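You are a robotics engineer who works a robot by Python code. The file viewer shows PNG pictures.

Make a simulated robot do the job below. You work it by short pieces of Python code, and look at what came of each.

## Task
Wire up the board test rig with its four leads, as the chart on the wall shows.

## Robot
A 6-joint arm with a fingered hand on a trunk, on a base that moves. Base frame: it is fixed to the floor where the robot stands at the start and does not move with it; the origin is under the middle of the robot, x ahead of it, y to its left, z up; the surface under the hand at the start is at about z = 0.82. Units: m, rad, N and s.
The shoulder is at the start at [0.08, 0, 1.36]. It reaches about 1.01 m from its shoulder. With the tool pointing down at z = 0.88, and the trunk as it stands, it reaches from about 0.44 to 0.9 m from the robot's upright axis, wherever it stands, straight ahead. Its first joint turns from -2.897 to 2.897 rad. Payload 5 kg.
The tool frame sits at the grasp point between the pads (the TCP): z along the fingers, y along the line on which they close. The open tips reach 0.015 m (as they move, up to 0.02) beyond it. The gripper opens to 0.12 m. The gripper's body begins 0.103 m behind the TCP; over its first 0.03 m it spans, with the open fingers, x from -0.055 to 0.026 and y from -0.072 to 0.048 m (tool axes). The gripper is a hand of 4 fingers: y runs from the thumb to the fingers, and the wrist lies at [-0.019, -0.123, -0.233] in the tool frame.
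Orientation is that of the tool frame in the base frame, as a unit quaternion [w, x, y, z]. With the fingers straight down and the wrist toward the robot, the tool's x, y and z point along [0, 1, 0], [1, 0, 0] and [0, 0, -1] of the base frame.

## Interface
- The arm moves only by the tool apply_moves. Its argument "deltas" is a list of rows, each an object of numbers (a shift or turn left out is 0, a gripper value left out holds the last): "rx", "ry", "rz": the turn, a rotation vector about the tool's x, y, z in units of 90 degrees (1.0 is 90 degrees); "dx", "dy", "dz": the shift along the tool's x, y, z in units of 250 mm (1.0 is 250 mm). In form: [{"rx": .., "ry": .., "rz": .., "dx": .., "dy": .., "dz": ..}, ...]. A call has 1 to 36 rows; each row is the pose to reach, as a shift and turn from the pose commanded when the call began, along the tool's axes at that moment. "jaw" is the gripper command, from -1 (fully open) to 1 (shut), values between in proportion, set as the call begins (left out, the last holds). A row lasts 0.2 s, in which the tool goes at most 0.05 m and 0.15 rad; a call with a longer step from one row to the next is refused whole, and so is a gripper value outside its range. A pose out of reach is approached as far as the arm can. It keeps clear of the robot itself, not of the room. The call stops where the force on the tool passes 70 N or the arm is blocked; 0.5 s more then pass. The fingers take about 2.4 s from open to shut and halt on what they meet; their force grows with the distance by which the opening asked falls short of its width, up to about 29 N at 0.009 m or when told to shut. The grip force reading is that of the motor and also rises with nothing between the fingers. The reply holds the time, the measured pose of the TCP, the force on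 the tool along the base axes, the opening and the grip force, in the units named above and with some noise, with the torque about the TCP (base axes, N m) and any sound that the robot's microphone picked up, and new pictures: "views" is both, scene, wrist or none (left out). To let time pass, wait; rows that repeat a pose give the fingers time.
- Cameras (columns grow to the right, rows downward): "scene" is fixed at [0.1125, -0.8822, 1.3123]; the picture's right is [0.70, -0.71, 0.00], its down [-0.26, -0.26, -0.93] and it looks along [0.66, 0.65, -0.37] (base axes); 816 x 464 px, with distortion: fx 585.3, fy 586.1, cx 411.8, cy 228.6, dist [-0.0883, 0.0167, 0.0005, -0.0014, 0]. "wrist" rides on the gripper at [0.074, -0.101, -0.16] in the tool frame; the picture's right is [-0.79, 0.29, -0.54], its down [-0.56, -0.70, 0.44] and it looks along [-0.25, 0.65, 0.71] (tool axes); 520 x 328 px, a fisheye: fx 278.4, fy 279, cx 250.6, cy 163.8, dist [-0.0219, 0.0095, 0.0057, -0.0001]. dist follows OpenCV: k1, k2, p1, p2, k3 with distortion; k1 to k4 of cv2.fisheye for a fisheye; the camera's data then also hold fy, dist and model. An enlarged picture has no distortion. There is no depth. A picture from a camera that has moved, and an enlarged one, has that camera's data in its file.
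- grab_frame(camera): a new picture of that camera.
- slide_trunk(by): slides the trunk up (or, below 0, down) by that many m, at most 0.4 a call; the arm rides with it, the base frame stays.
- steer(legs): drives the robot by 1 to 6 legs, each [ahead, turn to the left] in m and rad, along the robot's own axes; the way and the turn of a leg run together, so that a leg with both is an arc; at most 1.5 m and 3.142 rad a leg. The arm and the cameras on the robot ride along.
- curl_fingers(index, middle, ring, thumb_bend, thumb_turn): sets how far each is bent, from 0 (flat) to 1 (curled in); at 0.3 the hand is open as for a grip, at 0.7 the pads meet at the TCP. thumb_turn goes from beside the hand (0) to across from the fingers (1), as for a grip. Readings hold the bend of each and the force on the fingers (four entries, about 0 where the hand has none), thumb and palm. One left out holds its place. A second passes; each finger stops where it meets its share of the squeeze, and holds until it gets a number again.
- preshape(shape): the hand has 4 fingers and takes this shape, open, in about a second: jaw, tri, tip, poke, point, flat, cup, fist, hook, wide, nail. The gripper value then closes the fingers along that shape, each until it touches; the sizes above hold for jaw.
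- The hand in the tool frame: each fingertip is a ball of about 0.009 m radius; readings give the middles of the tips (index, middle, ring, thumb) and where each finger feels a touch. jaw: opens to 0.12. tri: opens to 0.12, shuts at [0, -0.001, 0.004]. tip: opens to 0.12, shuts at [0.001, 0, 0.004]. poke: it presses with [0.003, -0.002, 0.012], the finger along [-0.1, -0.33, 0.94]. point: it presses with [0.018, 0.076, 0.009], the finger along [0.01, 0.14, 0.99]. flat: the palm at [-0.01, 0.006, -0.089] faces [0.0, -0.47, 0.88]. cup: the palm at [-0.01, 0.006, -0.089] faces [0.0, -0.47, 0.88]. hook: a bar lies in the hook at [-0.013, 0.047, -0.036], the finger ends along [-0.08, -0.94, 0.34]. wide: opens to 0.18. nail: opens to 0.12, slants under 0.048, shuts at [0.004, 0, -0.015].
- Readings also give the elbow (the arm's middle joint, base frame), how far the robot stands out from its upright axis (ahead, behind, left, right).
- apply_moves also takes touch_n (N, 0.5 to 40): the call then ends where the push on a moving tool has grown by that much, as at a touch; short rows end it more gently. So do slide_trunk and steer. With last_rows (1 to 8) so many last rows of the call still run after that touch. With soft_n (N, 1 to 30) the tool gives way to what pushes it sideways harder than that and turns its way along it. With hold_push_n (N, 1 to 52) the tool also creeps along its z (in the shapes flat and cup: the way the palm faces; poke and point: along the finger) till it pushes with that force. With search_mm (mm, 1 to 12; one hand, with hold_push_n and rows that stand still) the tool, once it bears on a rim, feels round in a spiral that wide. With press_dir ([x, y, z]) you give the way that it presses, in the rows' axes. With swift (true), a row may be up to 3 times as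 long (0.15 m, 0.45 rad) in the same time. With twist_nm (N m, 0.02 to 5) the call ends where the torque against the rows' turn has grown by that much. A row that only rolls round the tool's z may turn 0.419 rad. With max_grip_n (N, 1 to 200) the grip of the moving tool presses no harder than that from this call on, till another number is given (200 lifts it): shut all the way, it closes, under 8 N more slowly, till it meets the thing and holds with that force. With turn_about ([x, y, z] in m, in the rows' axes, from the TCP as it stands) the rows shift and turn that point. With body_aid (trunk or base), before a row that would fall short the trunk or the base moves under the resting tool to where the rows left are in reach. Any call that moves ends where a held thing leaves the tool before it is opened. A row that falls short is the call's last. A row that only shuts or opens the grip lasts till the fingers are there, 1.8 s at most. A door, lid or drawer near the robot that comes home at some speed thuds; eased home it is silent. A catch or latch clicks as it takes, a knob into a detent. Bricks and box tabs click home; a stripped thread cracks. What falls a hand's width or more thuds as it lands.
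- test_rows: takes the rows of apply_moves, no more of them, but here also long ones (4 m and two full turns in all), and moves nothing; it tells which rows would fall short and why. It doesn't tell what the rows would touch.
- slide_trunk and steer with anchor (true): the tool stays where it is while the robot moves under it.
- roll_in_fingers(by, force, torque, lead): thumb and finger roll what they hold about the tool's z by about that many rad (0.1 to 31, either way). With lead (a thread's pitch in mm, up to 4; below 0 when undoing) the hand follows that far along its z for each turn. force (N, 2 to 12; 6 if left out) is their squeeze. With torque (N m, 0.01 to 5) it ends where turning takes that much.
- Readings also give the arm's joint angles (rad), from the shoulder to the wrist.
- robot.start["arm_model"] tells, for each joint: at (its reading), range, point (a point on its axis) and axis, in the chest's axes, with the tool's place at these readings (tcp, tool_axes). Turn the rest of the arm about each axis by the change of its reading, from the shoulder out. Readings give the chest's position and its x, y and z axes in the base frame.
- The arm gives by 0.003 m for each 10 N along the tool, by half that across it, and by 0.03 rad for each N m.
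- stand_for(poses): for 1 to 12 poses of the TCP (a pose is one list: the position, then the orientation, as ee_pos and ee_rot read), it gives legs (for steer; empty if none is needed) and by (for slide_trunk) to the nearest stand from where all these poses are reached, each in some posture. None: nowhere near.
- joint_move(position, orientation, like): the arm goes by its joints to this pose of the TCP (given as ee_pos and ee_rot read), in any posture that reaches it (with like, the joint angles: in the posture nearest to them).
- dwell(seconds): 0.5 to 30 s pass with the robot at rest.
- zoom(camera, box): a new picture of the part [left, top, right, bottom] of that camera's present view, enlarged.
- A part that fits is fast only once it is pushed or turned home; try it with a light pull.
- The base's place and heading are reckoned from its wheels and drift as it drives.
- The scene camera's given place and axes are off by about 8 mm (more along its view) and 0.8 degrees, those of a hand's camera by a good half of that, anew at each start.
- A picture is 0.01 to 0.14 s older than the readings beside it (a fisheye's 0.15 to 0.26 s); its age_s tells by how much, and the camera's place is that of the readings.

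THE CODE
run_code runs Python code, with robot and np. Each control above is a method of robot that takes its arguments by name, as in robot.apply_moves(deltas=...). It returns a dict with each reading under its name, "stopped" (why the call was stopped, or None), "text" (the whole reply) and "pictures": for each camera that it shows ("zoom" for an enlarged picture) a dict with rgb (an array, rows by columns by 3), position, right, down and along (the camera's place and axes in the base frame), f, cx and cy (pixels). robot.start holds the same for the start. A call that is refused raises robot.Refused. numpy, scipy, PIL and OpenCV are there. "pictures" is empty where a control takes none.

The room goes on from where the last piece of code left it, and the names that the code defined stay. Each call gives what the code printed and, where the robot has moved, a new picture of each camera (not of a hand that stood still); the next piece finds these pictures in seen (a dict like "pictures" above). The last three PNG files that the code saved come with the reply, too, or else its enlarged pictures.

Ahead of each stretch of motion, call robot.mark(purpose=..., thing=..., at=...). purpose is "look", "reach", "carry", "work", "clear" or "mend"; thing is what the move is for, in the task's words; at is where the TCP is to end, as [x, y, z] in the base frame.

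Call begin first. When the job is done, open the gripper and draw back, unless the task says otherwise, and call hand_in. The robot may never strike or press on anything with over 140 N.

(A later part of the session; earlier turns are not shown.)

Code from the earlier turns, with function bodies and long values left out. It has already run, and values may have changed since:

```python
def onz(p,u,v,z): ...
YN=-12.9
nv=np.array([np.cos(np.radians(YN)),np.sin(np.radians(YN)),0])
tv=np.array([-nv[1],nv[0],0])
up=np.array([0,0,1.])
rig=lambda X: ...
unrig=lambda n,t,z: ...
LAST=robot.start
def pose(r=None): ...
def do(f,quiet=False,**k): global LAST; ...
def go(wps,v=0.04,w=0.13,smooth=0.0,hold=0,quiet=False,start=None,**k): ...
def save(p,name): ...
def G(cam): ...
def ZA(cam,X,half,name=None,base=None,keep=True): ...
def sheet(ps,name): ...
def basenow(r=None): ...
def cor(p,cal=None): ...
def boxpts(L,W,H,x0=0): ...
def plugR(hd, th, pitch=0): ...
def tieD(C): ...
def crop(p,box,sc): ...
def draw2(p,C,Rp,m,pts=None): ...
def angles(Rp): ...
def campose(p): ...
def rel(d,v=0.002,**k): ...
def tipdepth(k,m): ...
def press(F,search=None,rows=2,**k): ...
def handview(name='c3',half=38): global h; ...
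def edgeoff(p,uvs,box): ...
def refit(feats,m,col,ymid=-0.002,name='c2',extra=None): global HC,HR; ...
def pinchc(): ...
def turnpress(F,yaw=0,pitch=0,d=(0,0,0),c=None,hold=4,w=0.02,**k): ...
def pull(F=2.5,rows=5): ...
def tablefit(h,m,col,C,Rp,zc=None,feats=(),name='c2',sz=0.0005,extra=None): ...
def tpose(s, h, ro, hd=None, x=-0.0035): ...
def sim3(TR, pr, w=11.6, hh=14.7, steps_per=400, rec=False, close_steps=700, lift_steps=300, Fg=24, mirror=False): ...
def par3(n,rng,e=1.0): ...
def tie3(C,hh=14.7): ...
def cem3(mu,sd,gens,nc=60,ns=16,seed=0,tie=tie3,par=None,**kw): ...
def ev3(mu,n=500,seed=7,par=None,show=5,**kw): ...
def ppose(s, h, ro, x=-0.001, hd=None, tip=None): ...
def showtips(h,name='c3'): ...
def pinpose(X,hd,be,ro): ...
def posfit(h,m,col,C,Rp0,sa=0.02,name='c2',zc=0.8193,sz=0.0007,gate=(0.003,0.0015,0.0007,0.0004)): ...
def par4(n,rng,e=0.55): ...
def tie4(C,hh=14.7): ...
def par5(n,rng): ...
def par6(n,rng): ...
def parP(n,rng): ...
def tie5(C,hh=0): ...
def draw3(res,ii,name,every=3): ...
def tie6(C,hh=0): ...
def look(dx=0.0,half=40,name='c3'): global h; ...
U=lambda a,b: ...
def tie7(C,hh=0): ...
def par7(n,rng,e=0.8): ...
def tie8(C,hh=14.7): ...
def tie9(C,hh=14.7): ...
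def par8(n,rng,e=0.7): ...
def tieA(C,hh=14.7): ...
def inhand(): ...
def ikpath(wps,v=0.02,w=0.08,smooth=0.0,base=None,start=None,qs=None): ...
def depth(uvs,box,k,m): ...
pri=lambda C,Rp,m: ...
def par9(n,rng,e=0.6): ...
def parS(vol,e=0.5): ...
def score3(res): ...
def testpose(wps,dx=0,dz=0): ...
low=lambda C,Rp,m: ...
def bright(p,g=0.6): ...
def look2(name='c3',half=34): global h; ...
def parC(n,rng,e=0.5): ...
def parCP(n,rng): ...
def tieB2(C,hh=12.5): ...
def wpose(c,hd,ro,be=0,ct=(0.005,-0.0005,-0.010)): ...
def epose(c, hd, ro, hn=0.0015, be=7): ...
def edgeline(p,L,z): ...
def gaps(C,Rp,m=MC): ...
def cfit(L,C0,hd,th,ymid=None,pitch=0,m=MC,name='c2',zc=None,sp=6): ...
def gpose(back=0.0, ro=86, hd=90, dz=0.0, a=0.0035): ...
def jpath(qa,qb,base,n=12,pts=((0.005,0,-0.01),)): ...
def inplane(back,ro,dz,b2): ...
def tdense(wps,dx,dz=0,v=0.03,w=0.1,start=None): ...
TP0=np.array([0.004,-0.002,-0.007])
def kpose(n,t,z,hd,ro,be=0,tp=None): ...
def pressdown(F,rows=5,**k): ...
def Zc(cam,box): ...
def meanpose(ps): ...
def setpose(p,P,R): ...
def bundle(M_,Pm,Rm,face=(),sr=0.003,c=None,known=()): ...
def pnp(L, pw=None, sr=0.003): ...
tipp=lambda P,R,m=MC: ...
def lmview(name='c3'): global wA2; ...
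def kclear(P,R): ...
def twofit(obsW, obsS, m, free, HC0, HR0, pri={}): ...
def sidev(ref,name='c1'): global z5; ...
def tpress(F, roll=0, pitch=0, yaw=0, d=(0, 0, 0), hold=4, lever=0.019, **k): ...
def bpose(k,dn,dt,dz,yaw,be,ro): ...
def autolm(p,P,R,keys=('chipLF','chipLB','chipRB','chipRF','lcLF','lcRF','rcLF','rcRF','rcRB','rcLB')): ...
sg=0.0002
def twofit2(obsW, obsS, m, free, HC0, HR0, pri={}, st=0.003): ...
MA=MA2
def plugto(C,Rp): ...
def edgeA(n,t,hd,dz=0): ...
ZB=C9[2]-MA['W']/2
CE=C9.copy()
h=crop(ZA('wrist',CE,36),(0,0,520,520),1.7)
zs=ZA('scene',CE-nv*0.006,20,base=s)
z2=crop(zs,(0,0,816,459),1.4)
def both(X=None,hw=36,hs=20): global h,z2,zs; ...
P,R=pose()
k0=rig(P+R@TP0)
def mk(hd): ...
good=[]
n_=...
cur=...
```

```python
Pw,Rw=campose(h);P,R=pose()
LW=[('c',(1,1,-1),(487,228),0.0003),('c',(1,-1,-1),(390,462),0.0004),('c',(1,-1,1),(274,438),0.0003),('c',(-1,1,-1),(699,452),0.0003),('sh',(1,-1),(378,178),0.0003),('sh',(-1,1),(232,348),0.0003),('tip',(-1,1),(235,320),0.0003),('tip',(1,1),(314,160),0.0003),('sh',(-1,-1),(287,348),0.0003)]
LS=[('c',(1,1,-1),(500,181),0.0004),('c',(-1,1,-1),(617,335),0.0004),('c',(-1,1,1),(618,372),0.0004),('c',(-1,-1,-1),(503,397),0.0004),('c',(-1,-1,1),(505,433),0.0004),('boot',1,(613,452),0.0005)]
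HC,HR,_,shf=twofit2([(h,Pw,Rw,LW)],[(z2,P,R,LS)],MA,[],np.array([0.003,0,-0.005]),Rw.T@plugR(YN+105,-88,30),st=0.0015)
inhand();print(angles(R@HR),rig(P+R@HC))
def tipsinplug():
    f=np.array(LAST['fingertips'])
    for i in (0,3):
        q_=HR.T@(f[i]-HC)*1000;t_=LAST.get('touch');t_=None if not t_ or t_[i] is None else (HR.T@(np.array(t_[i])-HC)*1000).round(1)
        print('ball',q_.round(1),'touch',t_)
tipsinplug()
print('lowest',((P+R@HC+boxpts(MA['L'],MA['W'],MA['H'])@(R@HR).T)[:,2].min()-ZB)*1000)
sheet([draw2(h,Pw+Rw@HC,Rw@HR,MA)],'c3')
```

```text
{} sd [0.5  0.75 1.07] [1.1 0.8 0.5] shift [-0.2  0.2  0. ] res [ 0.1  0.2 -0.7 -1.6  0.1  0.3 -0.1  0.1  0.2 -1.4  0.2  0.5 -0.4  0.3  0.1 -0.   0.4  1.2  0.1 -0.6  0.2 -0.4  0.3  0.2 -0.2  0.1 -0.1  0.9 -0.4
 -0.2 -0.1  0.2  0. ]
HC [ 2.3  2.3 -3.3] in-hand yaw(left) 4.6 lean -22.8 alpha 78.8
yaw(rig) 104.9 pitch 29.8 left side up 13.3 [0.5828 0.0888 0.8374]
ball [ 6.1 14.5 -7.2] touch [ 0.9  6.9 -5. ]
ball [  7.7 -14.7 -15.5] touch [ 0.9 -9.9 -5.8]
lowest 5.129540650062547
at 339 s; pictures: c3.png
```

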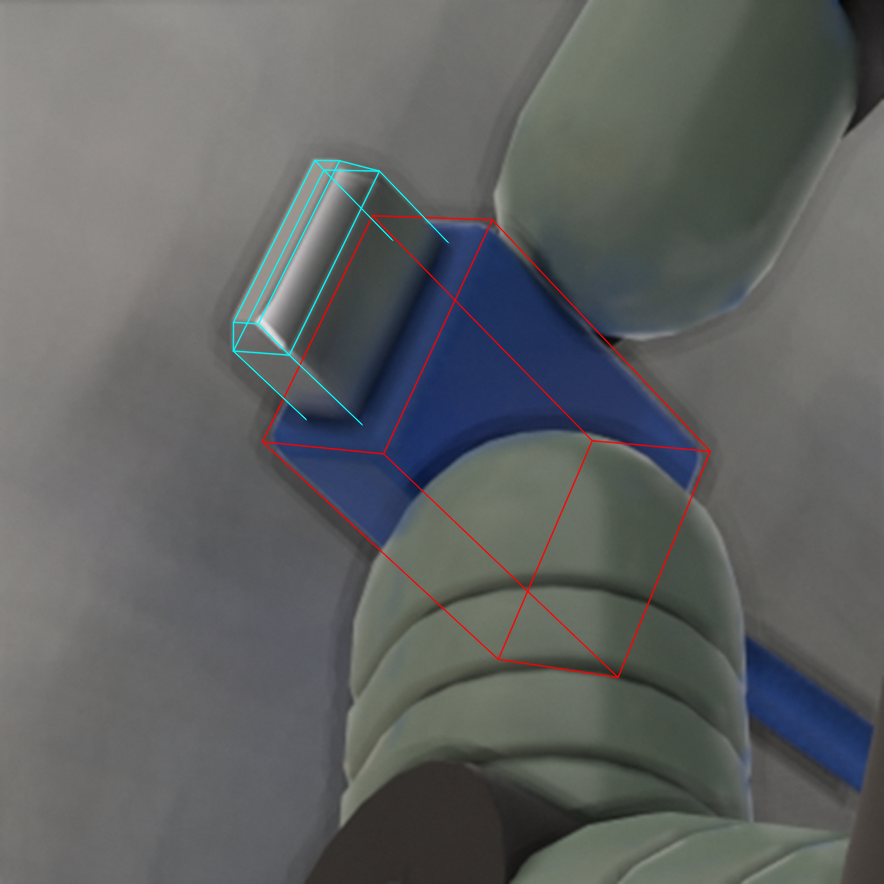

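```python
P,R=pose();k0=rig(P+R@TP0);print(k0)
robot.mark(purpose='work',thing='big blue plug, levelled in the pinch on the bench',at=[float(x) for x in kpose(k0[0],k0[1],0.821,99,1,7)[0]])
t0=kpose(k0[0],k0[1]+0.001,0.8345,99,0,7)
t1=kpose(k0[0],k0[1]+0.002,0.8235,99,0,7)
r=go([t0,t1],v=0.0016,w=0.02,start=cur,touch_n=2.0,max_grip_n=3.5,hold=1)
both(pinchc()-up*0.007+pose()[1][:,0]*0.004,36,20)
```

```text
[0.5783 0.0893 0.8412]
t 340.5 stop stopped in row 3: the held thing left the tool; the commanded pose is now the measured one rig [0.5806 0.0863 0.8326] F(rig) [ 0.1 -0.7  0. ] M [0.02, 0.02, 0.03] open 0.0003 grip 1.3 q [0.176, 0.305, 0.0, 1.684, 0.169, -1.319, -0.051]
   > joints allow a turn about the tool's z of: [1.92, -2.094]
   > stopped in row 3: the held thing left the tool; the commanded pose is now the measured one
[[0.0048, 0.0095, -0.0143], [0.0026, -0.0101, -0.0168]] [0.1, 0.1, 0.0, 0.1, 0.0, 0.0] None
at 340 s; pictures: scene, wrist, c3.png, c1.png
```

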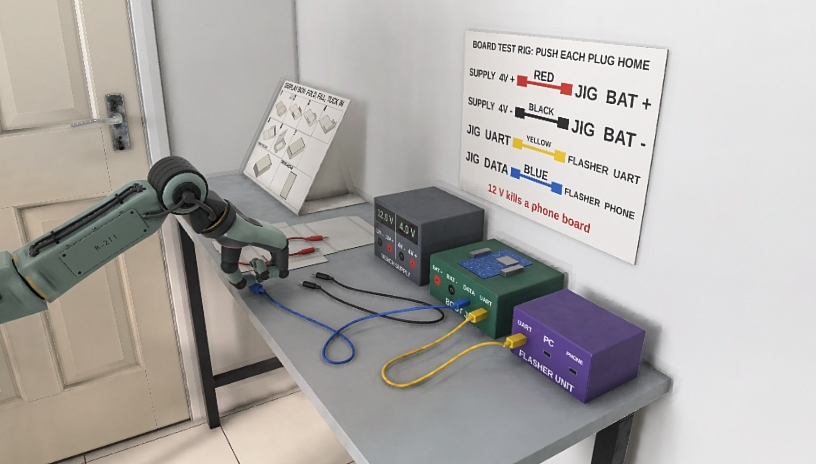

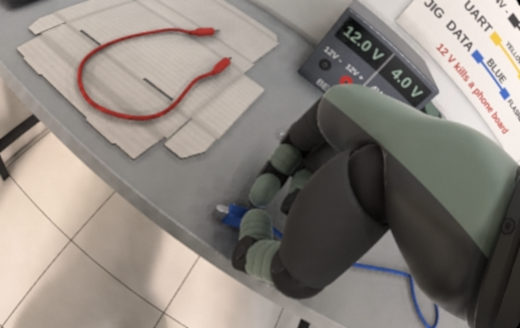

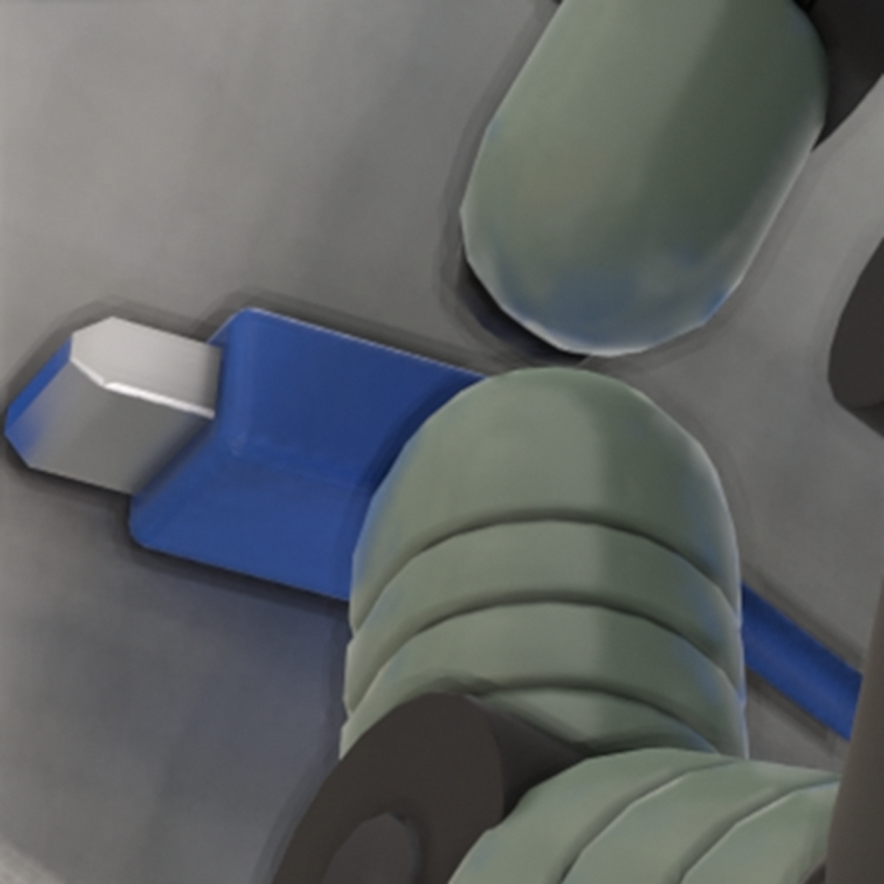

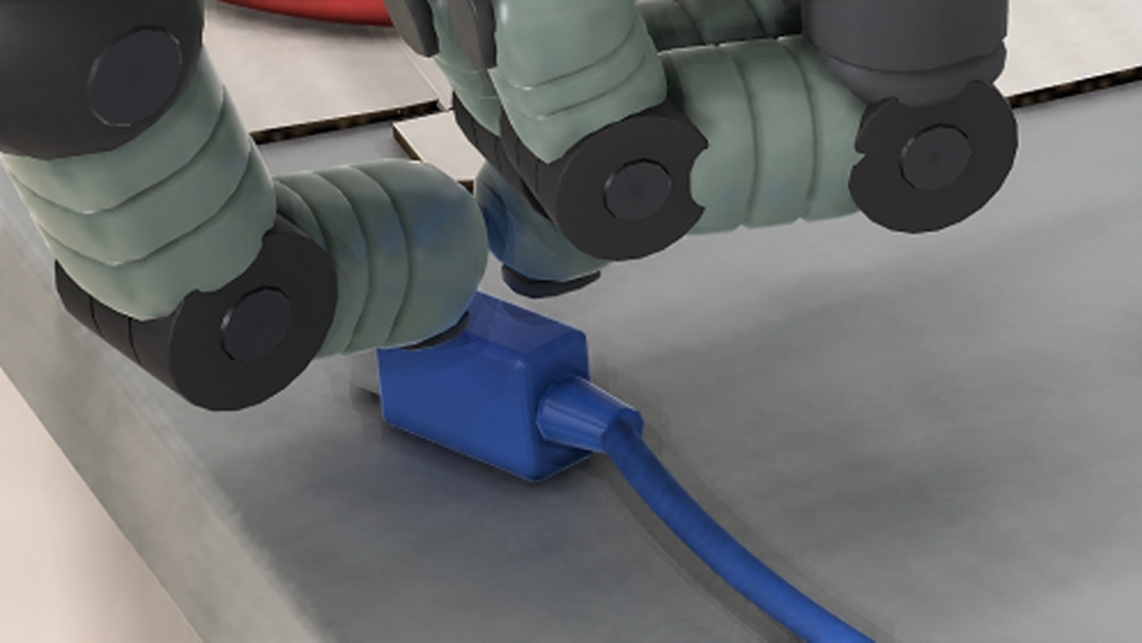

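```python
Pw,Rw=campose(h);P,R=pose()
C1,R1=cfit([((1,1,-1),(232,447)),((1,1,1),(244,311)),((1,-1,-1),(132,538))],unrig(0.578,0.088,0.828),YN+118,0,zc=0.8280,m=MA,sp=0.5)
Rp=R1
for sg_,uv in [((-1,1,-1),(526,362)),((-1,-1,-1),(535,480)),((1,-1,-1),(386,422)),((-1,1,1),(585,334))]:
    d_=Rp@(np.array(sg_)*(np.array([MA['L'],MA['W'],MA['H']])/2-0.0004));print(sg_,rig(onz(cor(z2),*uv,0.8278+d_[2])-d_))
print(rig(pinchc()),LAST['fingertips'])
```

```text
rig [0.5815 0.0902 0.828 ] yaw(rig) 114.0 th 0.7 pitch 0.1 rms 0.26 in tool [4.  0.7 6. ]
(-1, 1, -1) [0.5804 0.088  0.8278]
(-1, -1, -1) [0.58   0.0882 0.8278]
(1, -1, -1) [0.5804 0.0878 0.8278]
(-1, 1, 1) [0.5802 0.0874 0.8278]
[0.5795 0.0879 0.8485] [[0.0048, 0.0095, -0.0143], [-0.0112, -0.0052, -0.0551], [-0.0332, -0.0089, -0.0654], [0.0026, -0.0101, -0.0168]]
at 340 s; pictures: c2.png
```

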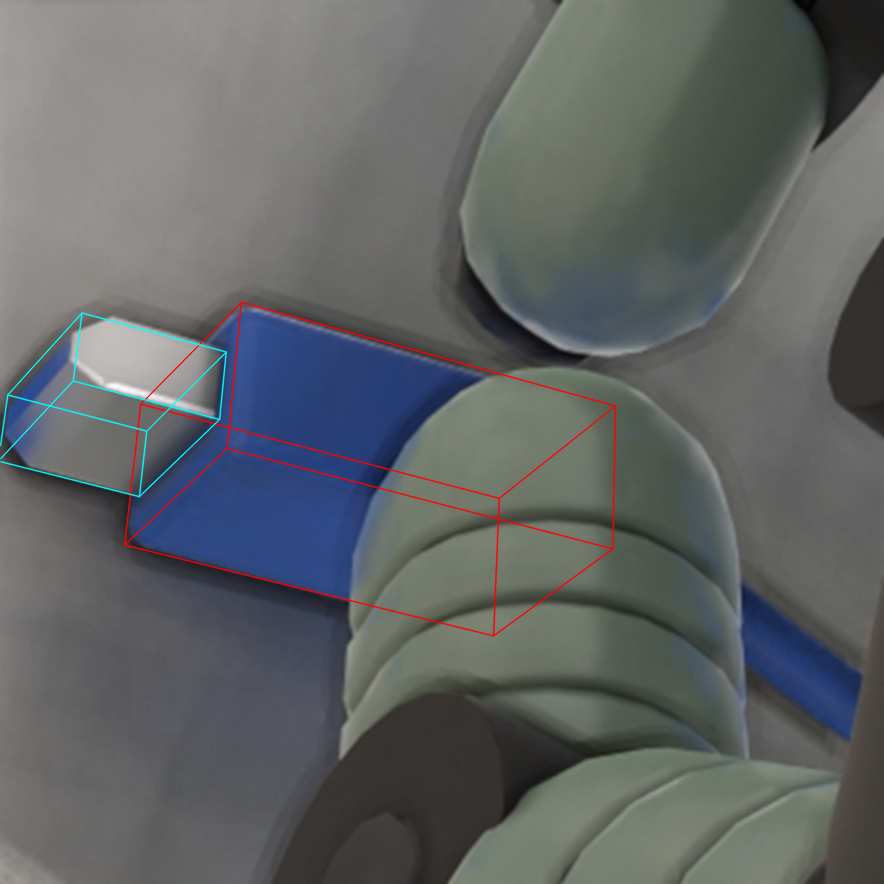

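```python
C1=unrig(0.5808,0.0895,0.828)
pe=epose(C1+nv*0.0008,YN+111,3,0.0016)
robot.mark(purpose='mend',thing='big blue plug that slipped back on edge',at=[float(x) for x in pe[0]])
P,R=pose();up1=(np.r_[pe[0][:2],P[2]],pe[1])
r=go([up1],v=0.004,w=0.06,jaw=0.66,hold=1)
r=go([pe],v=0.006,touch_n=3,start=up1)
print(r['finger forces'])
r=do(robot.apply_moves,deltas=[{}],jaw=1,max_grip_n=4)
both(C1+R1[:,0]*0.003,40,14)
```

```text
t 342.0 stop None rig [0.5844 0.0856 0.8349] F(rig) [-0.4  0.6  0.6] M [0.01, -0.06, 0.02] open 0.0197 grip 0.1 q [0.229, 0.339, 0.0, 1.627, 0.335, -1.339, -0.302]
   > joints allow a turn about the tool's z of: [2.094, -1.745]
t 343.4 stop None rig [0.5826 0.0855 0.8135] F(rig) [ 0.1 -0.5  0.4] M [-0.01, 0.04, 0.0] open 0.0198 grip 0.1 q [0.229, 0.326, 0.0, 1.588, 0.339, -1.29, -0.318]
   > touch: [-, -, -, [-0.0042, -0.0234, -0.0071]]
   > joints allow a turn about the tool's z of: [2.618, -1.745]
[0.1, 0.1, 0.1, 0.1, 0.6, 0.0]
t 344.7 stop None rig [0.5827 0.0855 0.8131] F(rig) [0.2 0.8 0.3] M [-0.02, -0.01, -0.03] open 0.0057 grip 4.0 q [0.229, 0.325, 0.0, 1.588, 0.339, -1.288, -0.318]
   > mean force: [-0.02, 0.05, 0.48]
   > touch: [[0.0036, 0.003, -0.0153], -, -, [0.0026, -0.0068, -0.0168]]
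   > joints allow a turn about the tool's z of: [2.618, -1.745]
[[0.0044, 0.0104, -0.0153], [0.0036, -0.0154, -0.0169]] [2.7, 0.0, 0.0, 0.1, 2.9, 0.0] [[0.0036, 0.003, -0.0153], None, None, [0.0026, -0.0068, -0.0168]]
at 345 s; pictures: scene, wrist, c3.png, c1.png
```

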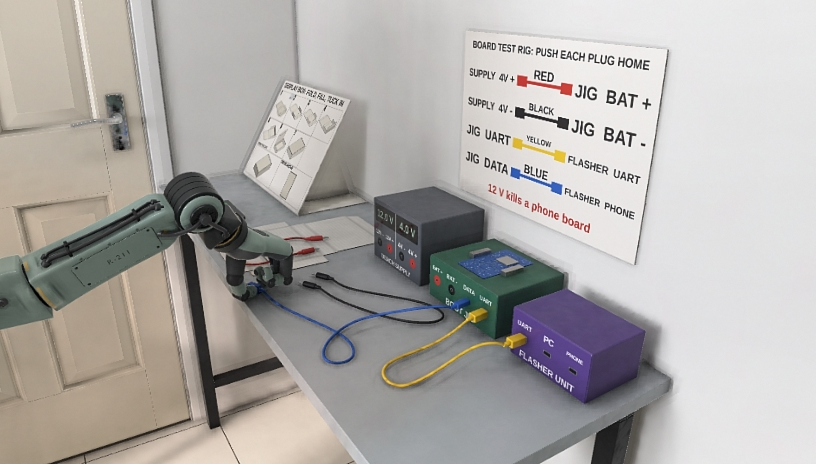

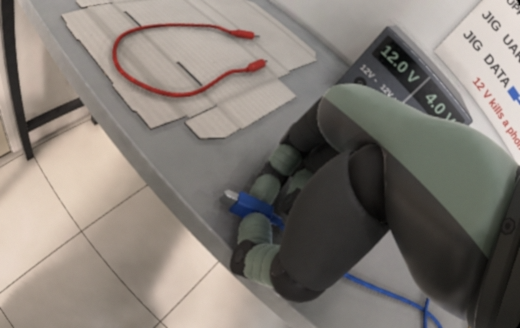

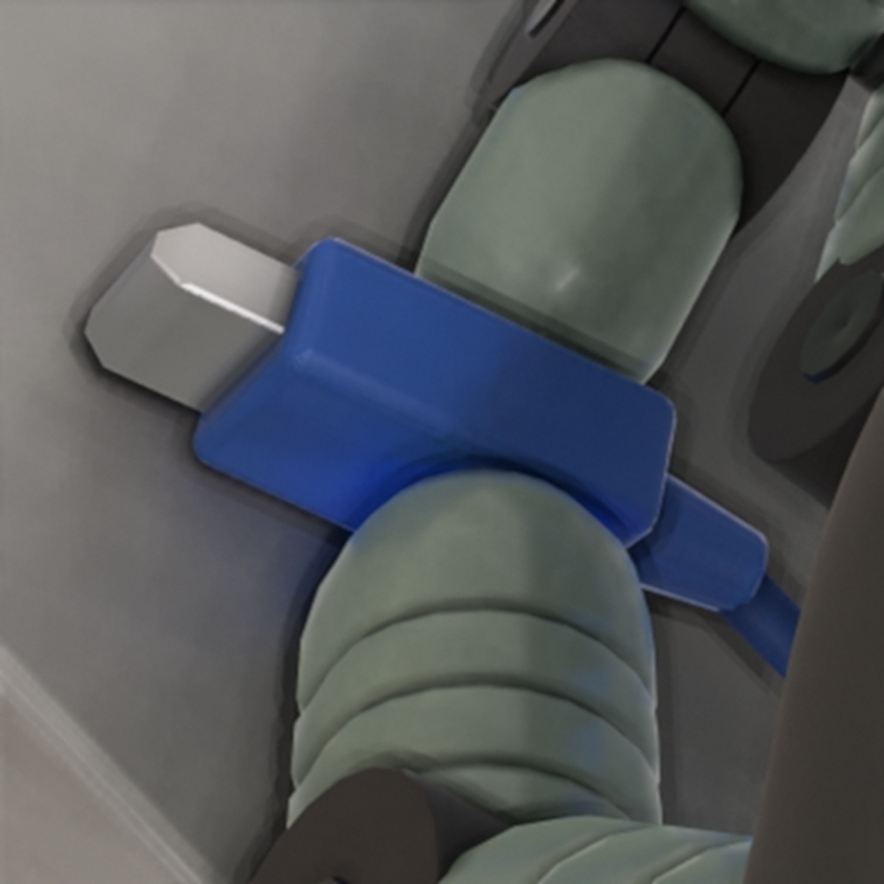

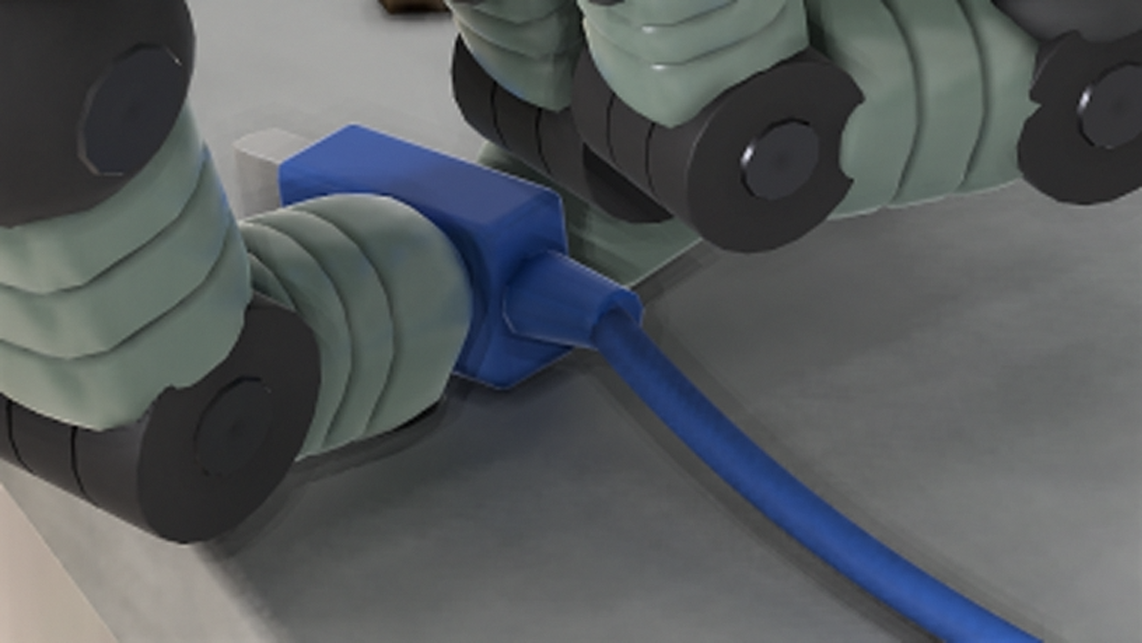

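```python
Pw,Rw=campose(h);P,R=pose()
LW=[('c',(1,1,1),(330,240),sg),('c',(1,1,-1),(296,356),sg*2),('c',(1,-1,-1),(196,450),sg),('c',(-1,1,1),(674,403),sg),('c',(-1,1,-1),(652,525),sg*2),
    ('sh',(1,1),(198,224),sg),('sh',(1,-1),(182,285),sg),('tip',(1,1),(158,231),sg),('tip',(-1,-1),(86,331),sg),('sh',(-1,-1),(102,366),sg)]
LS=[('c',(-1,1,-1),(490,230),0.0004),('c',(-1,-1,-1),(501,388),0.0004),('c',(1,1,-1),(281,165),0.0004),('c',(1,1,1),(353,126),0.0004),('c',(-1,1,1),(559,196),0.0004)]
HC,HR,_,shf=twofit2([(h,Pw,Rw,LW)],[(z2,P,R,LS)],MA,[],Rw.T@(C1-Pw),Rw.T@R1,st=0.0015)
cs=rig(P+shf+R@HC);print(HC,angles(R@HR),'scene frame',cs)
zc0=(P+R@HC)[2];sh_=rig(shf)
tg=edgeA(0.5520-sh_[0],0.090,116,0.0012)
robot.mark(purpose='carry',thing='big blue plug to the bench edge, to take it across its width',at=[float(x) for x in tg[0]])
r=go([(P+up*0.002-nv*0.002,R),(tg[0]+up*0.0005+nv*0.004,tg[1]),tg],v=0.005,w=0.04,smooth=0.5,hold=2)
r=go([(tg[0]-up*0.004,tg[1])],v=0.002,touch_n=1.0,start=tg)
P,R=pose();both(P+R@HC+tv*0.006,46,14);Pw,Rw=campose(h)
print('plug (pic pose)',rig(Pw+Rw@HC),angles(Rw@HR),'plug (last)',rig(P+R@HC))
```

```text
{} sd [0.28 0.49 0.72] [0.8 0.5 0.6] shift [ 0.8 -0.5 -0.6] res [-0.4 -0.3 -0.2  0.3 -0.1  0.7 -0.5 -0.1 -0.2 -0.3  0.6 -0.2 -0.3 -0.5  0.9  0.  -0.4  0.4  0.5  0.  -1.   1.3  1.  -0.4 -0.2  0.2  0.1 -0.5 -0.2
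 -0.6  0.5 -0.5 -0.4]
[ 0.008  -0.0013 -0.0133] yaw(rig) 115.7 pitch -0.1 left side up 87.3 scene frame [0.5794 0.0902 0.8266]
t 346.9 stop None rig [0.5563 0.086  0.8155] F(rig) [0.2 0.8 0.3] M [0.01, 0.0, 0.0] open 0.0059 grip 4.1 q [0.223, 0.286, 0.0, 1.667, 0.319, -1.363, -0.298]
   > mean force: [-0.36, 0.18, -0.05]
   > touch: [[0.0048, 0.0025, -0.0142], -, -, [0.0049, -0.0065, -0.0169]]
   > joints allow a turn about the tool's z of: [1.92, -1.92]
t 348.2 stop stopped in row 4: the force on the tool changed by as much as was asked; the commanded pose now lies on the row's line, as far along as the tool got rig [0.5551 0.0856 0.8139] F(rig) [-1.   0.4  0.8] M [0.01, -0.02, 0.03] open 0.0059 grip 4.2 q [0.225, 0.286, 0.0, 1.662, 0.321, -1.36, -0.298]
   > touch: [[0.0043, 0.0027, -0.015], -, -, [0.0044, -0.0068, -0.0168]]
   > joints allow a turn about the tool's z of: [2.094, -1.92]
   > stopped in row 4: the force on the tool changed by as much as was asked; the commanded pose now lies on the row's line, as far along as the tool got
[[0.0044, 0.0104, -0.0153], [0.0036, -0.0154, -0.0169]] [3.1, 0.0, 0.0, 0.0, 3.2, 0.1] [[0.0043, 0.0027, -0.015], None, None, [0.0044, -0.0068, -0.0168]]
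plug (pic pose) [0.552  0.0905 0.8269] yaw(rig) 116.0 pitch 0.2 left side up 89.5 plug (last) [0.5515 0.0909 0.8281]
at 348 s; pictures: scene, wrist, c3.png, c1.png
```

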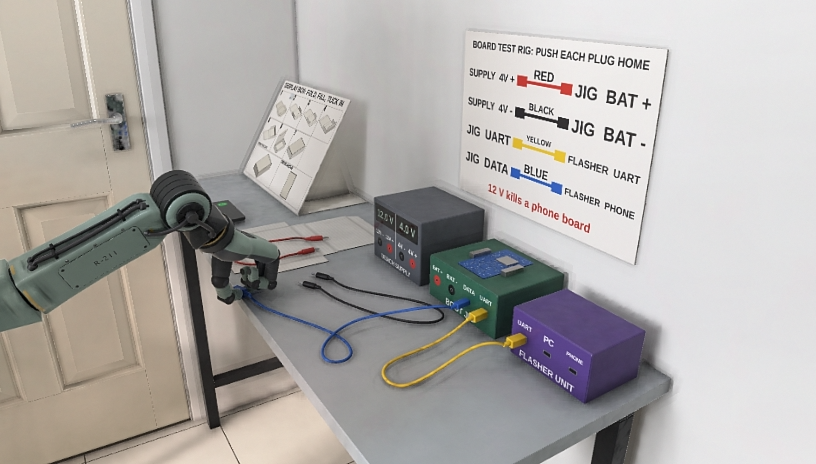

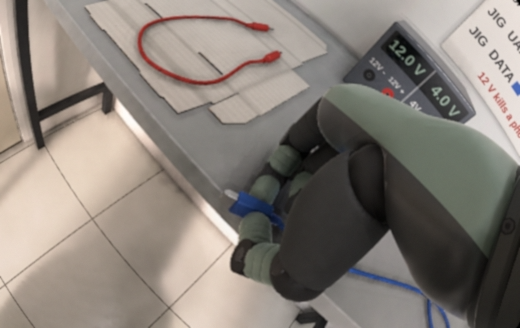

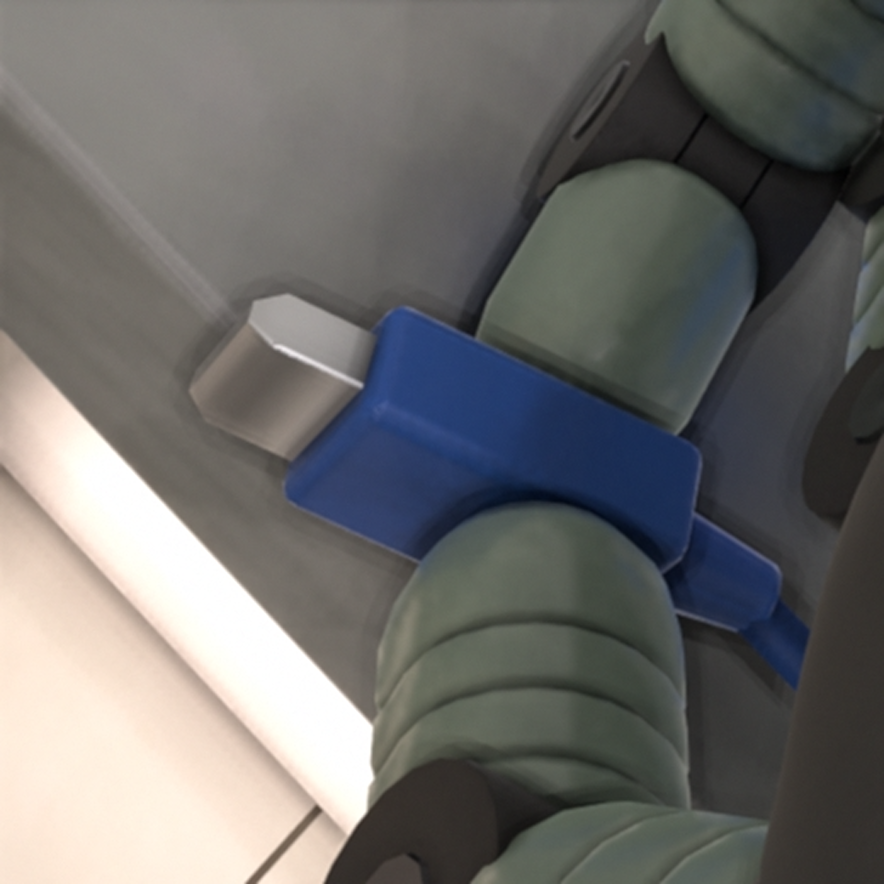

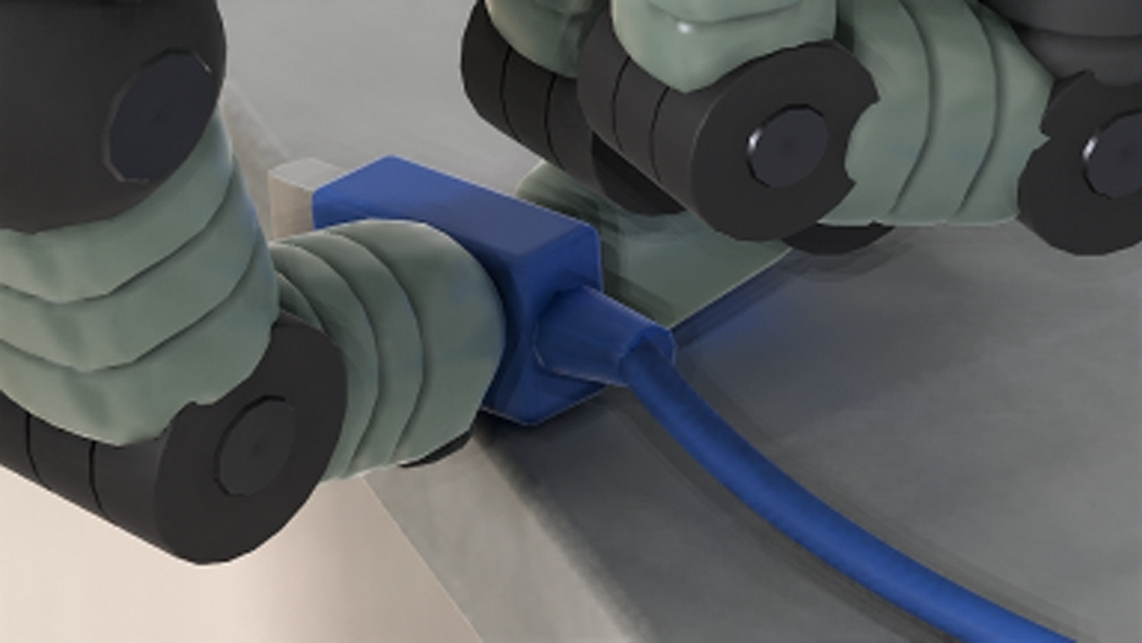

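```python
cw=Pw+Rw@HC;zb=cw[2]-MA['W']/2
print(rig(cw),zb)
edgeline(h,[(2,72),(120,196),(232,313)],zb)
edgeline(h,[(2,332),(200,541),(372,724)],zb-0.025)
Rp=R@HR
for sg_,uv in [((-1,1,-1),(520,261)),((-1,-1,-1),(531,423)),((1,1,-1),(315,194)),((1,1,1),(391,158)),((-1,1,1),(595,228))]:
    d_=Rp@(np.array(sg_)*(np.array([MA['L'],MA['W'],MA['H']])/2-0.0004));print(sg_,rig(onz(cor(z2),*uv,0.8278+d_[2])-d_))
edgeline(z2,[(367,482),(425,560),(483,640)],0.795)
```

```text
[0.552  0.0905 0.8269] 0.8190685495444772
[[0.5501 0.1376 0.8191]
 [0.5502 0.1246 0.8191]
 [0.5503 0.1124 0.8191]]
[[0.5497 0.1257 0.7941]
 [0.55   0.102  0.7941]
 [0.5501 0.0817 0.7941]]
(-1, 1, -1) [0.5528 0.0887 0.8278]
(-1, -1, -1) [0.552  0.0877 0.8278]
(1, 1, -1) [0.5525 0.0875 0.8278]
(1, 1, 1) [0.5521 0.0868 0.8278]
(-1, 1, 1) [0.5522 0.0874 0.8278]
[[0.5502 0.1188 0.795 ]
 [0.5503 0.1022 0.795 ]
 [0.5502 0.0856 0.795 ]]
at 348 s; pictures: none, as the robot has not moved
```

```python
robot.mark(purpose='reach',thing='big blue plug, flat grip at the bench edge',at=[float(x) for x in gpose(0.0,a=0.007)[0]])
P,R=pose()
r=do(robot.apply_moves,deltas=[{}]*3,jaw=0.585)
w=G('wrist');h=crop(ZA('wrist',P+R@HC+tv*0.006,46,base=w),(0,0,520,520),1.7);Pw,Rw=campose(h);sheet([h,draw2(h,Pw+Rw@HC,Rw@HR,MA)],'c3')
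print(r['fingertips'][::3])
```

```text
t 349.8 stop None rig [0.5552 0.0856 0.8137] F(rig) [0.4 0.2 0.1] M [0.01, -0.02, 0.01] open 0.0263 grip 0.1 q [0.225, 0.286, 0.0, 1.662, 0.321, -1.36, -0.3]
   > mean force: [0.19, -0.24, 0.32]
   > joints allow a turn about the tool's z of: [2.094, -1.92]
[[0.0046, 0.0222, -0.0147], [0.0023, -0.0232, -0.0175]]
at 350 s; pictures: scene, wrist, c3.png
```

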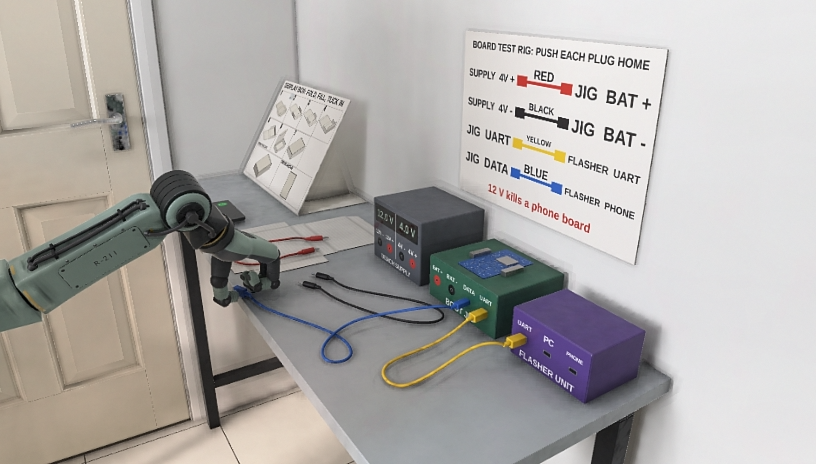

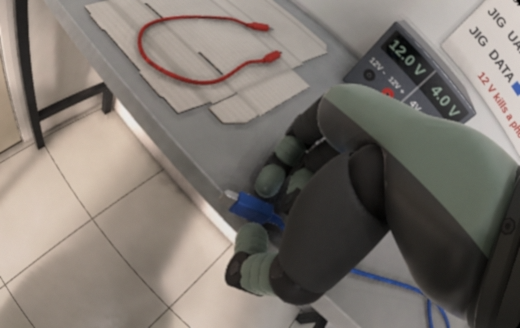

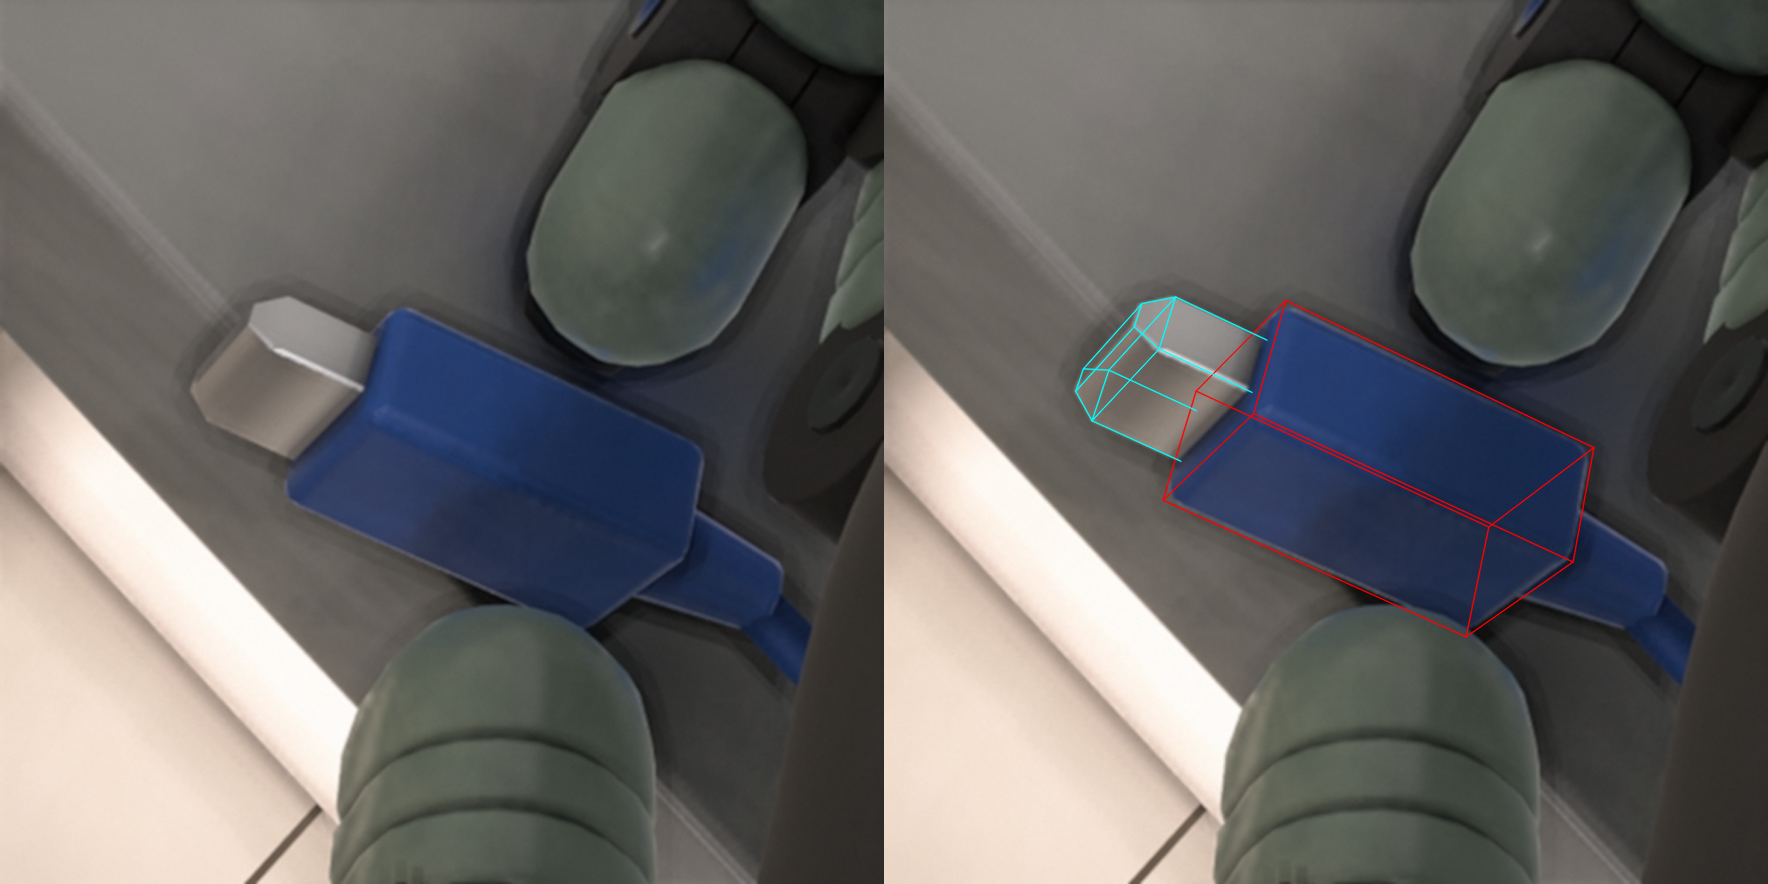

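```python
CE=Pw+Rw@HC;CE[2]=0.828;RE=Rw@HR;NE=0.5500
P,R=pose();lift=[(P+up*0.012,R),(P+up*0.032-nv*0.008,R)]
fin=(unrig(0.5470,0.0895,0.8285),gpose(0)[1]);print(rig(gpose(0.028,a=0.008)[0]))
def mk(hd): return lift+[gpose(0.055,35,hd,0.018),gpose(0.042,68,hd,0.005),gpose(0.028,a=0.008,dz=0.001)]
good=[]
for hd in np.arange(96.7,98.6,0.2):
    n_,t_=tdense(mk(hd),0,v=0.014,w=0.12)
    if 'every' in t_: good.append(hd)
print(n_,good)
if len(good)>=2:
    w1=mk(float(np.median(good)))+[fin]
    r=go(w1,v=0.014,w=0.12,hold=2);cur=fin
    both(CE-nv*0.006,36,22)
```

```text
[0.5305 0.0903 0.8274]
18 [np.float64(96.9), np.float64(97.10000000000001), np.float64(97.30000000000001), np.float64(97.50000000000001), np.float64(97.70000000000002)]
t 354.1 stop None rig [0.5474 0.0889 0.8286] F(rig) [ 0.4 -0.2 -0.6] M [0.0, 0.0, -0.02] open 0.0262 grip 0.0 q [0.009, 0.07, 0.0, 0.97, 0.195, 1.121, -0.204]
   > mean force: [0.02, 0.17, -0.19]
   > joints allow a turn about the tool's z of: [3.142, -2.618]
[[0.0046, 0.0222, -0.0147], [0.0023, -0.0232, -0.0175]] [0.0, 0.1, 0.0, 0.1, 0.0, 0.1] None
at 354 s; pictures: scene, wrist, c3.png, c1.png
```

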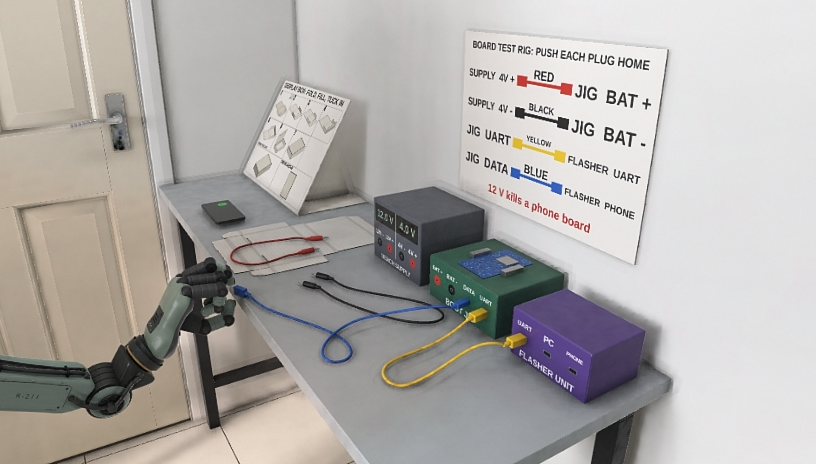

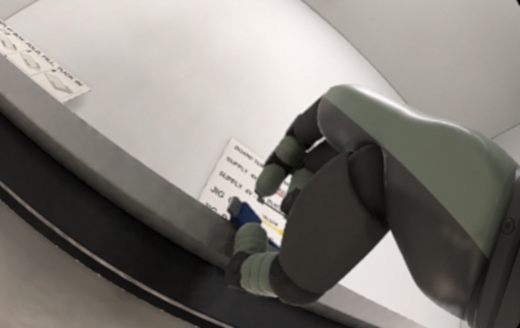

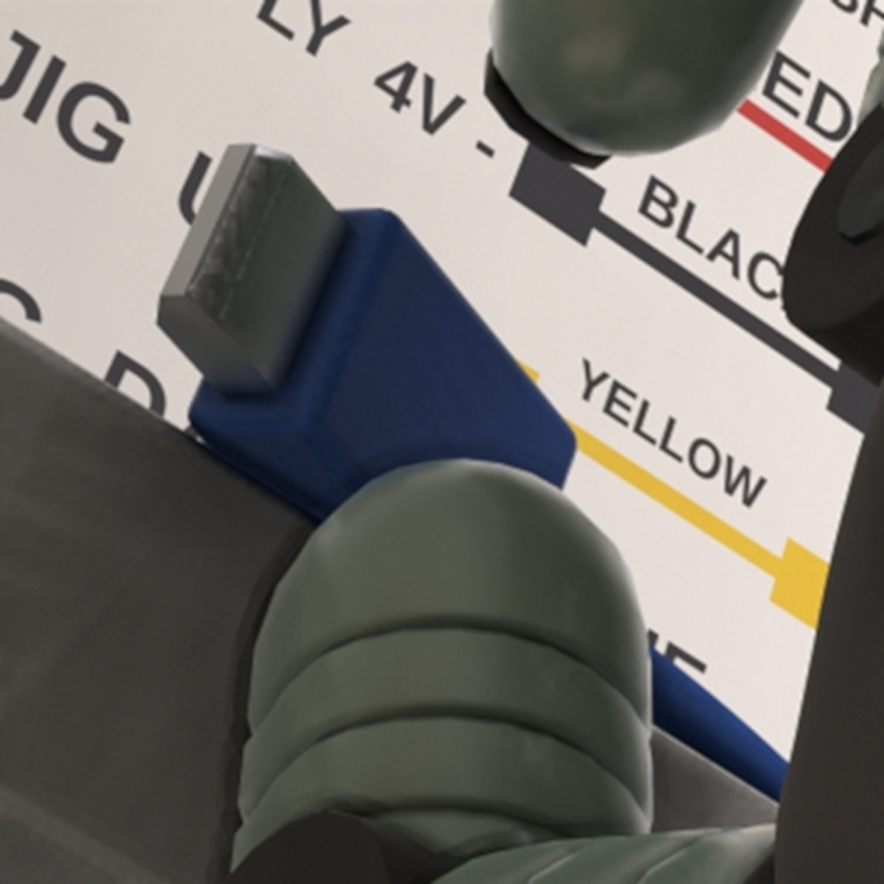

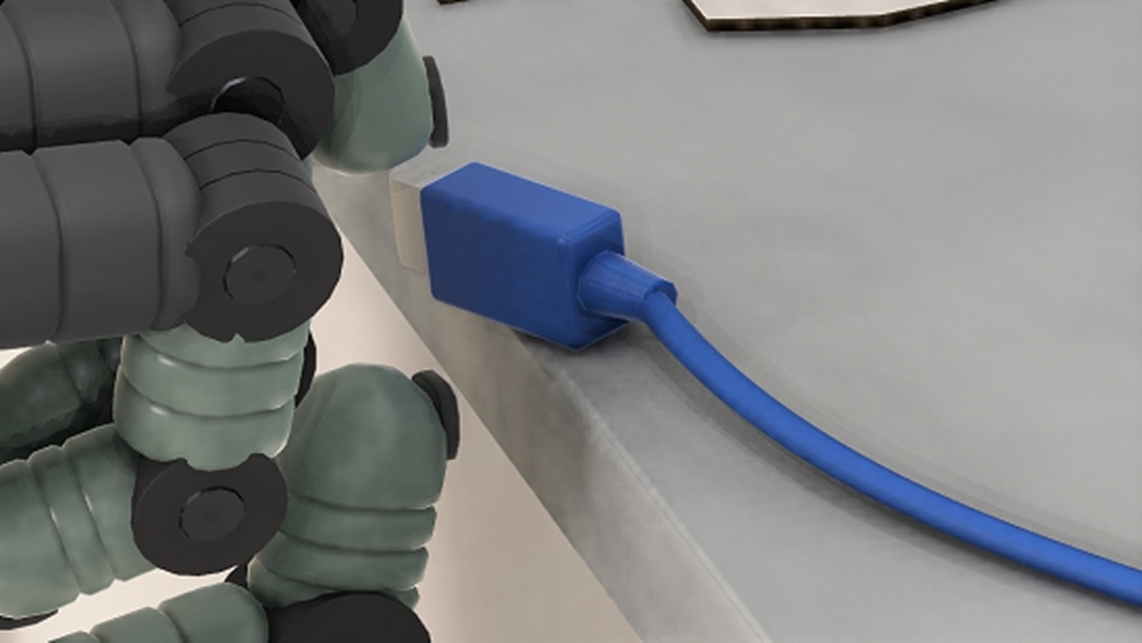

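```python
t1=(cur[0]+nv*0.005+tv*0.0003,cur[1])
t2=(t1[0]+nv*0.009,cur[1])
r=go([t1],v=0.003,start=cur,touch_n=1.5)
if not r['stopped']: r=go([t2],v=0.0011,start=t1,touch_n=1.0,hold=1)
both(CE-nv*0.004,36,20)
```

```text
t 354.9 stop None rig [0.5529 0.0908 0.8291] F(rig) [-0.3 -0.1  0.5] M [0.0, -0.02, 0.0] open 0.0262 grip 0.1 q [0.009, 0.086, 0.0, 0.951, 0.194, 1.124, -0.202]
   > joints allow a turn about the tool's z of: [3.142, -2.618]
t 356.8 stop stopped in row 7: the force on the tool changed by as much as was asked; the commanded pose now lies on the row's line, as far along as the tool got rig [0.5565 0.0895 0.8289] F(rig) [ 0.1  0.2 -0.4] M [-0.02, 0.01, 0.01] open 0.0262 grip 0.1 q [0.016, 0.094, 0.0, 0.939, 0.188, 1.124, -0.195]
   > joints allow a turn about the tool's z of: [3.142, -2.618]
   > stopped in row 7: the force on the tool changed by as much as was asked; the commanded pose now lies on the row's line, as far along as the tool got
[[0.0046, 0.0222, -0.0147], [0.0023, -0.0232, -0.0175]] [0.0, 0.0, 0.0, 0.0, 0.2, 0.1] None
at 357 s; pictures: scene, wrist, c3.png, c1.png
```

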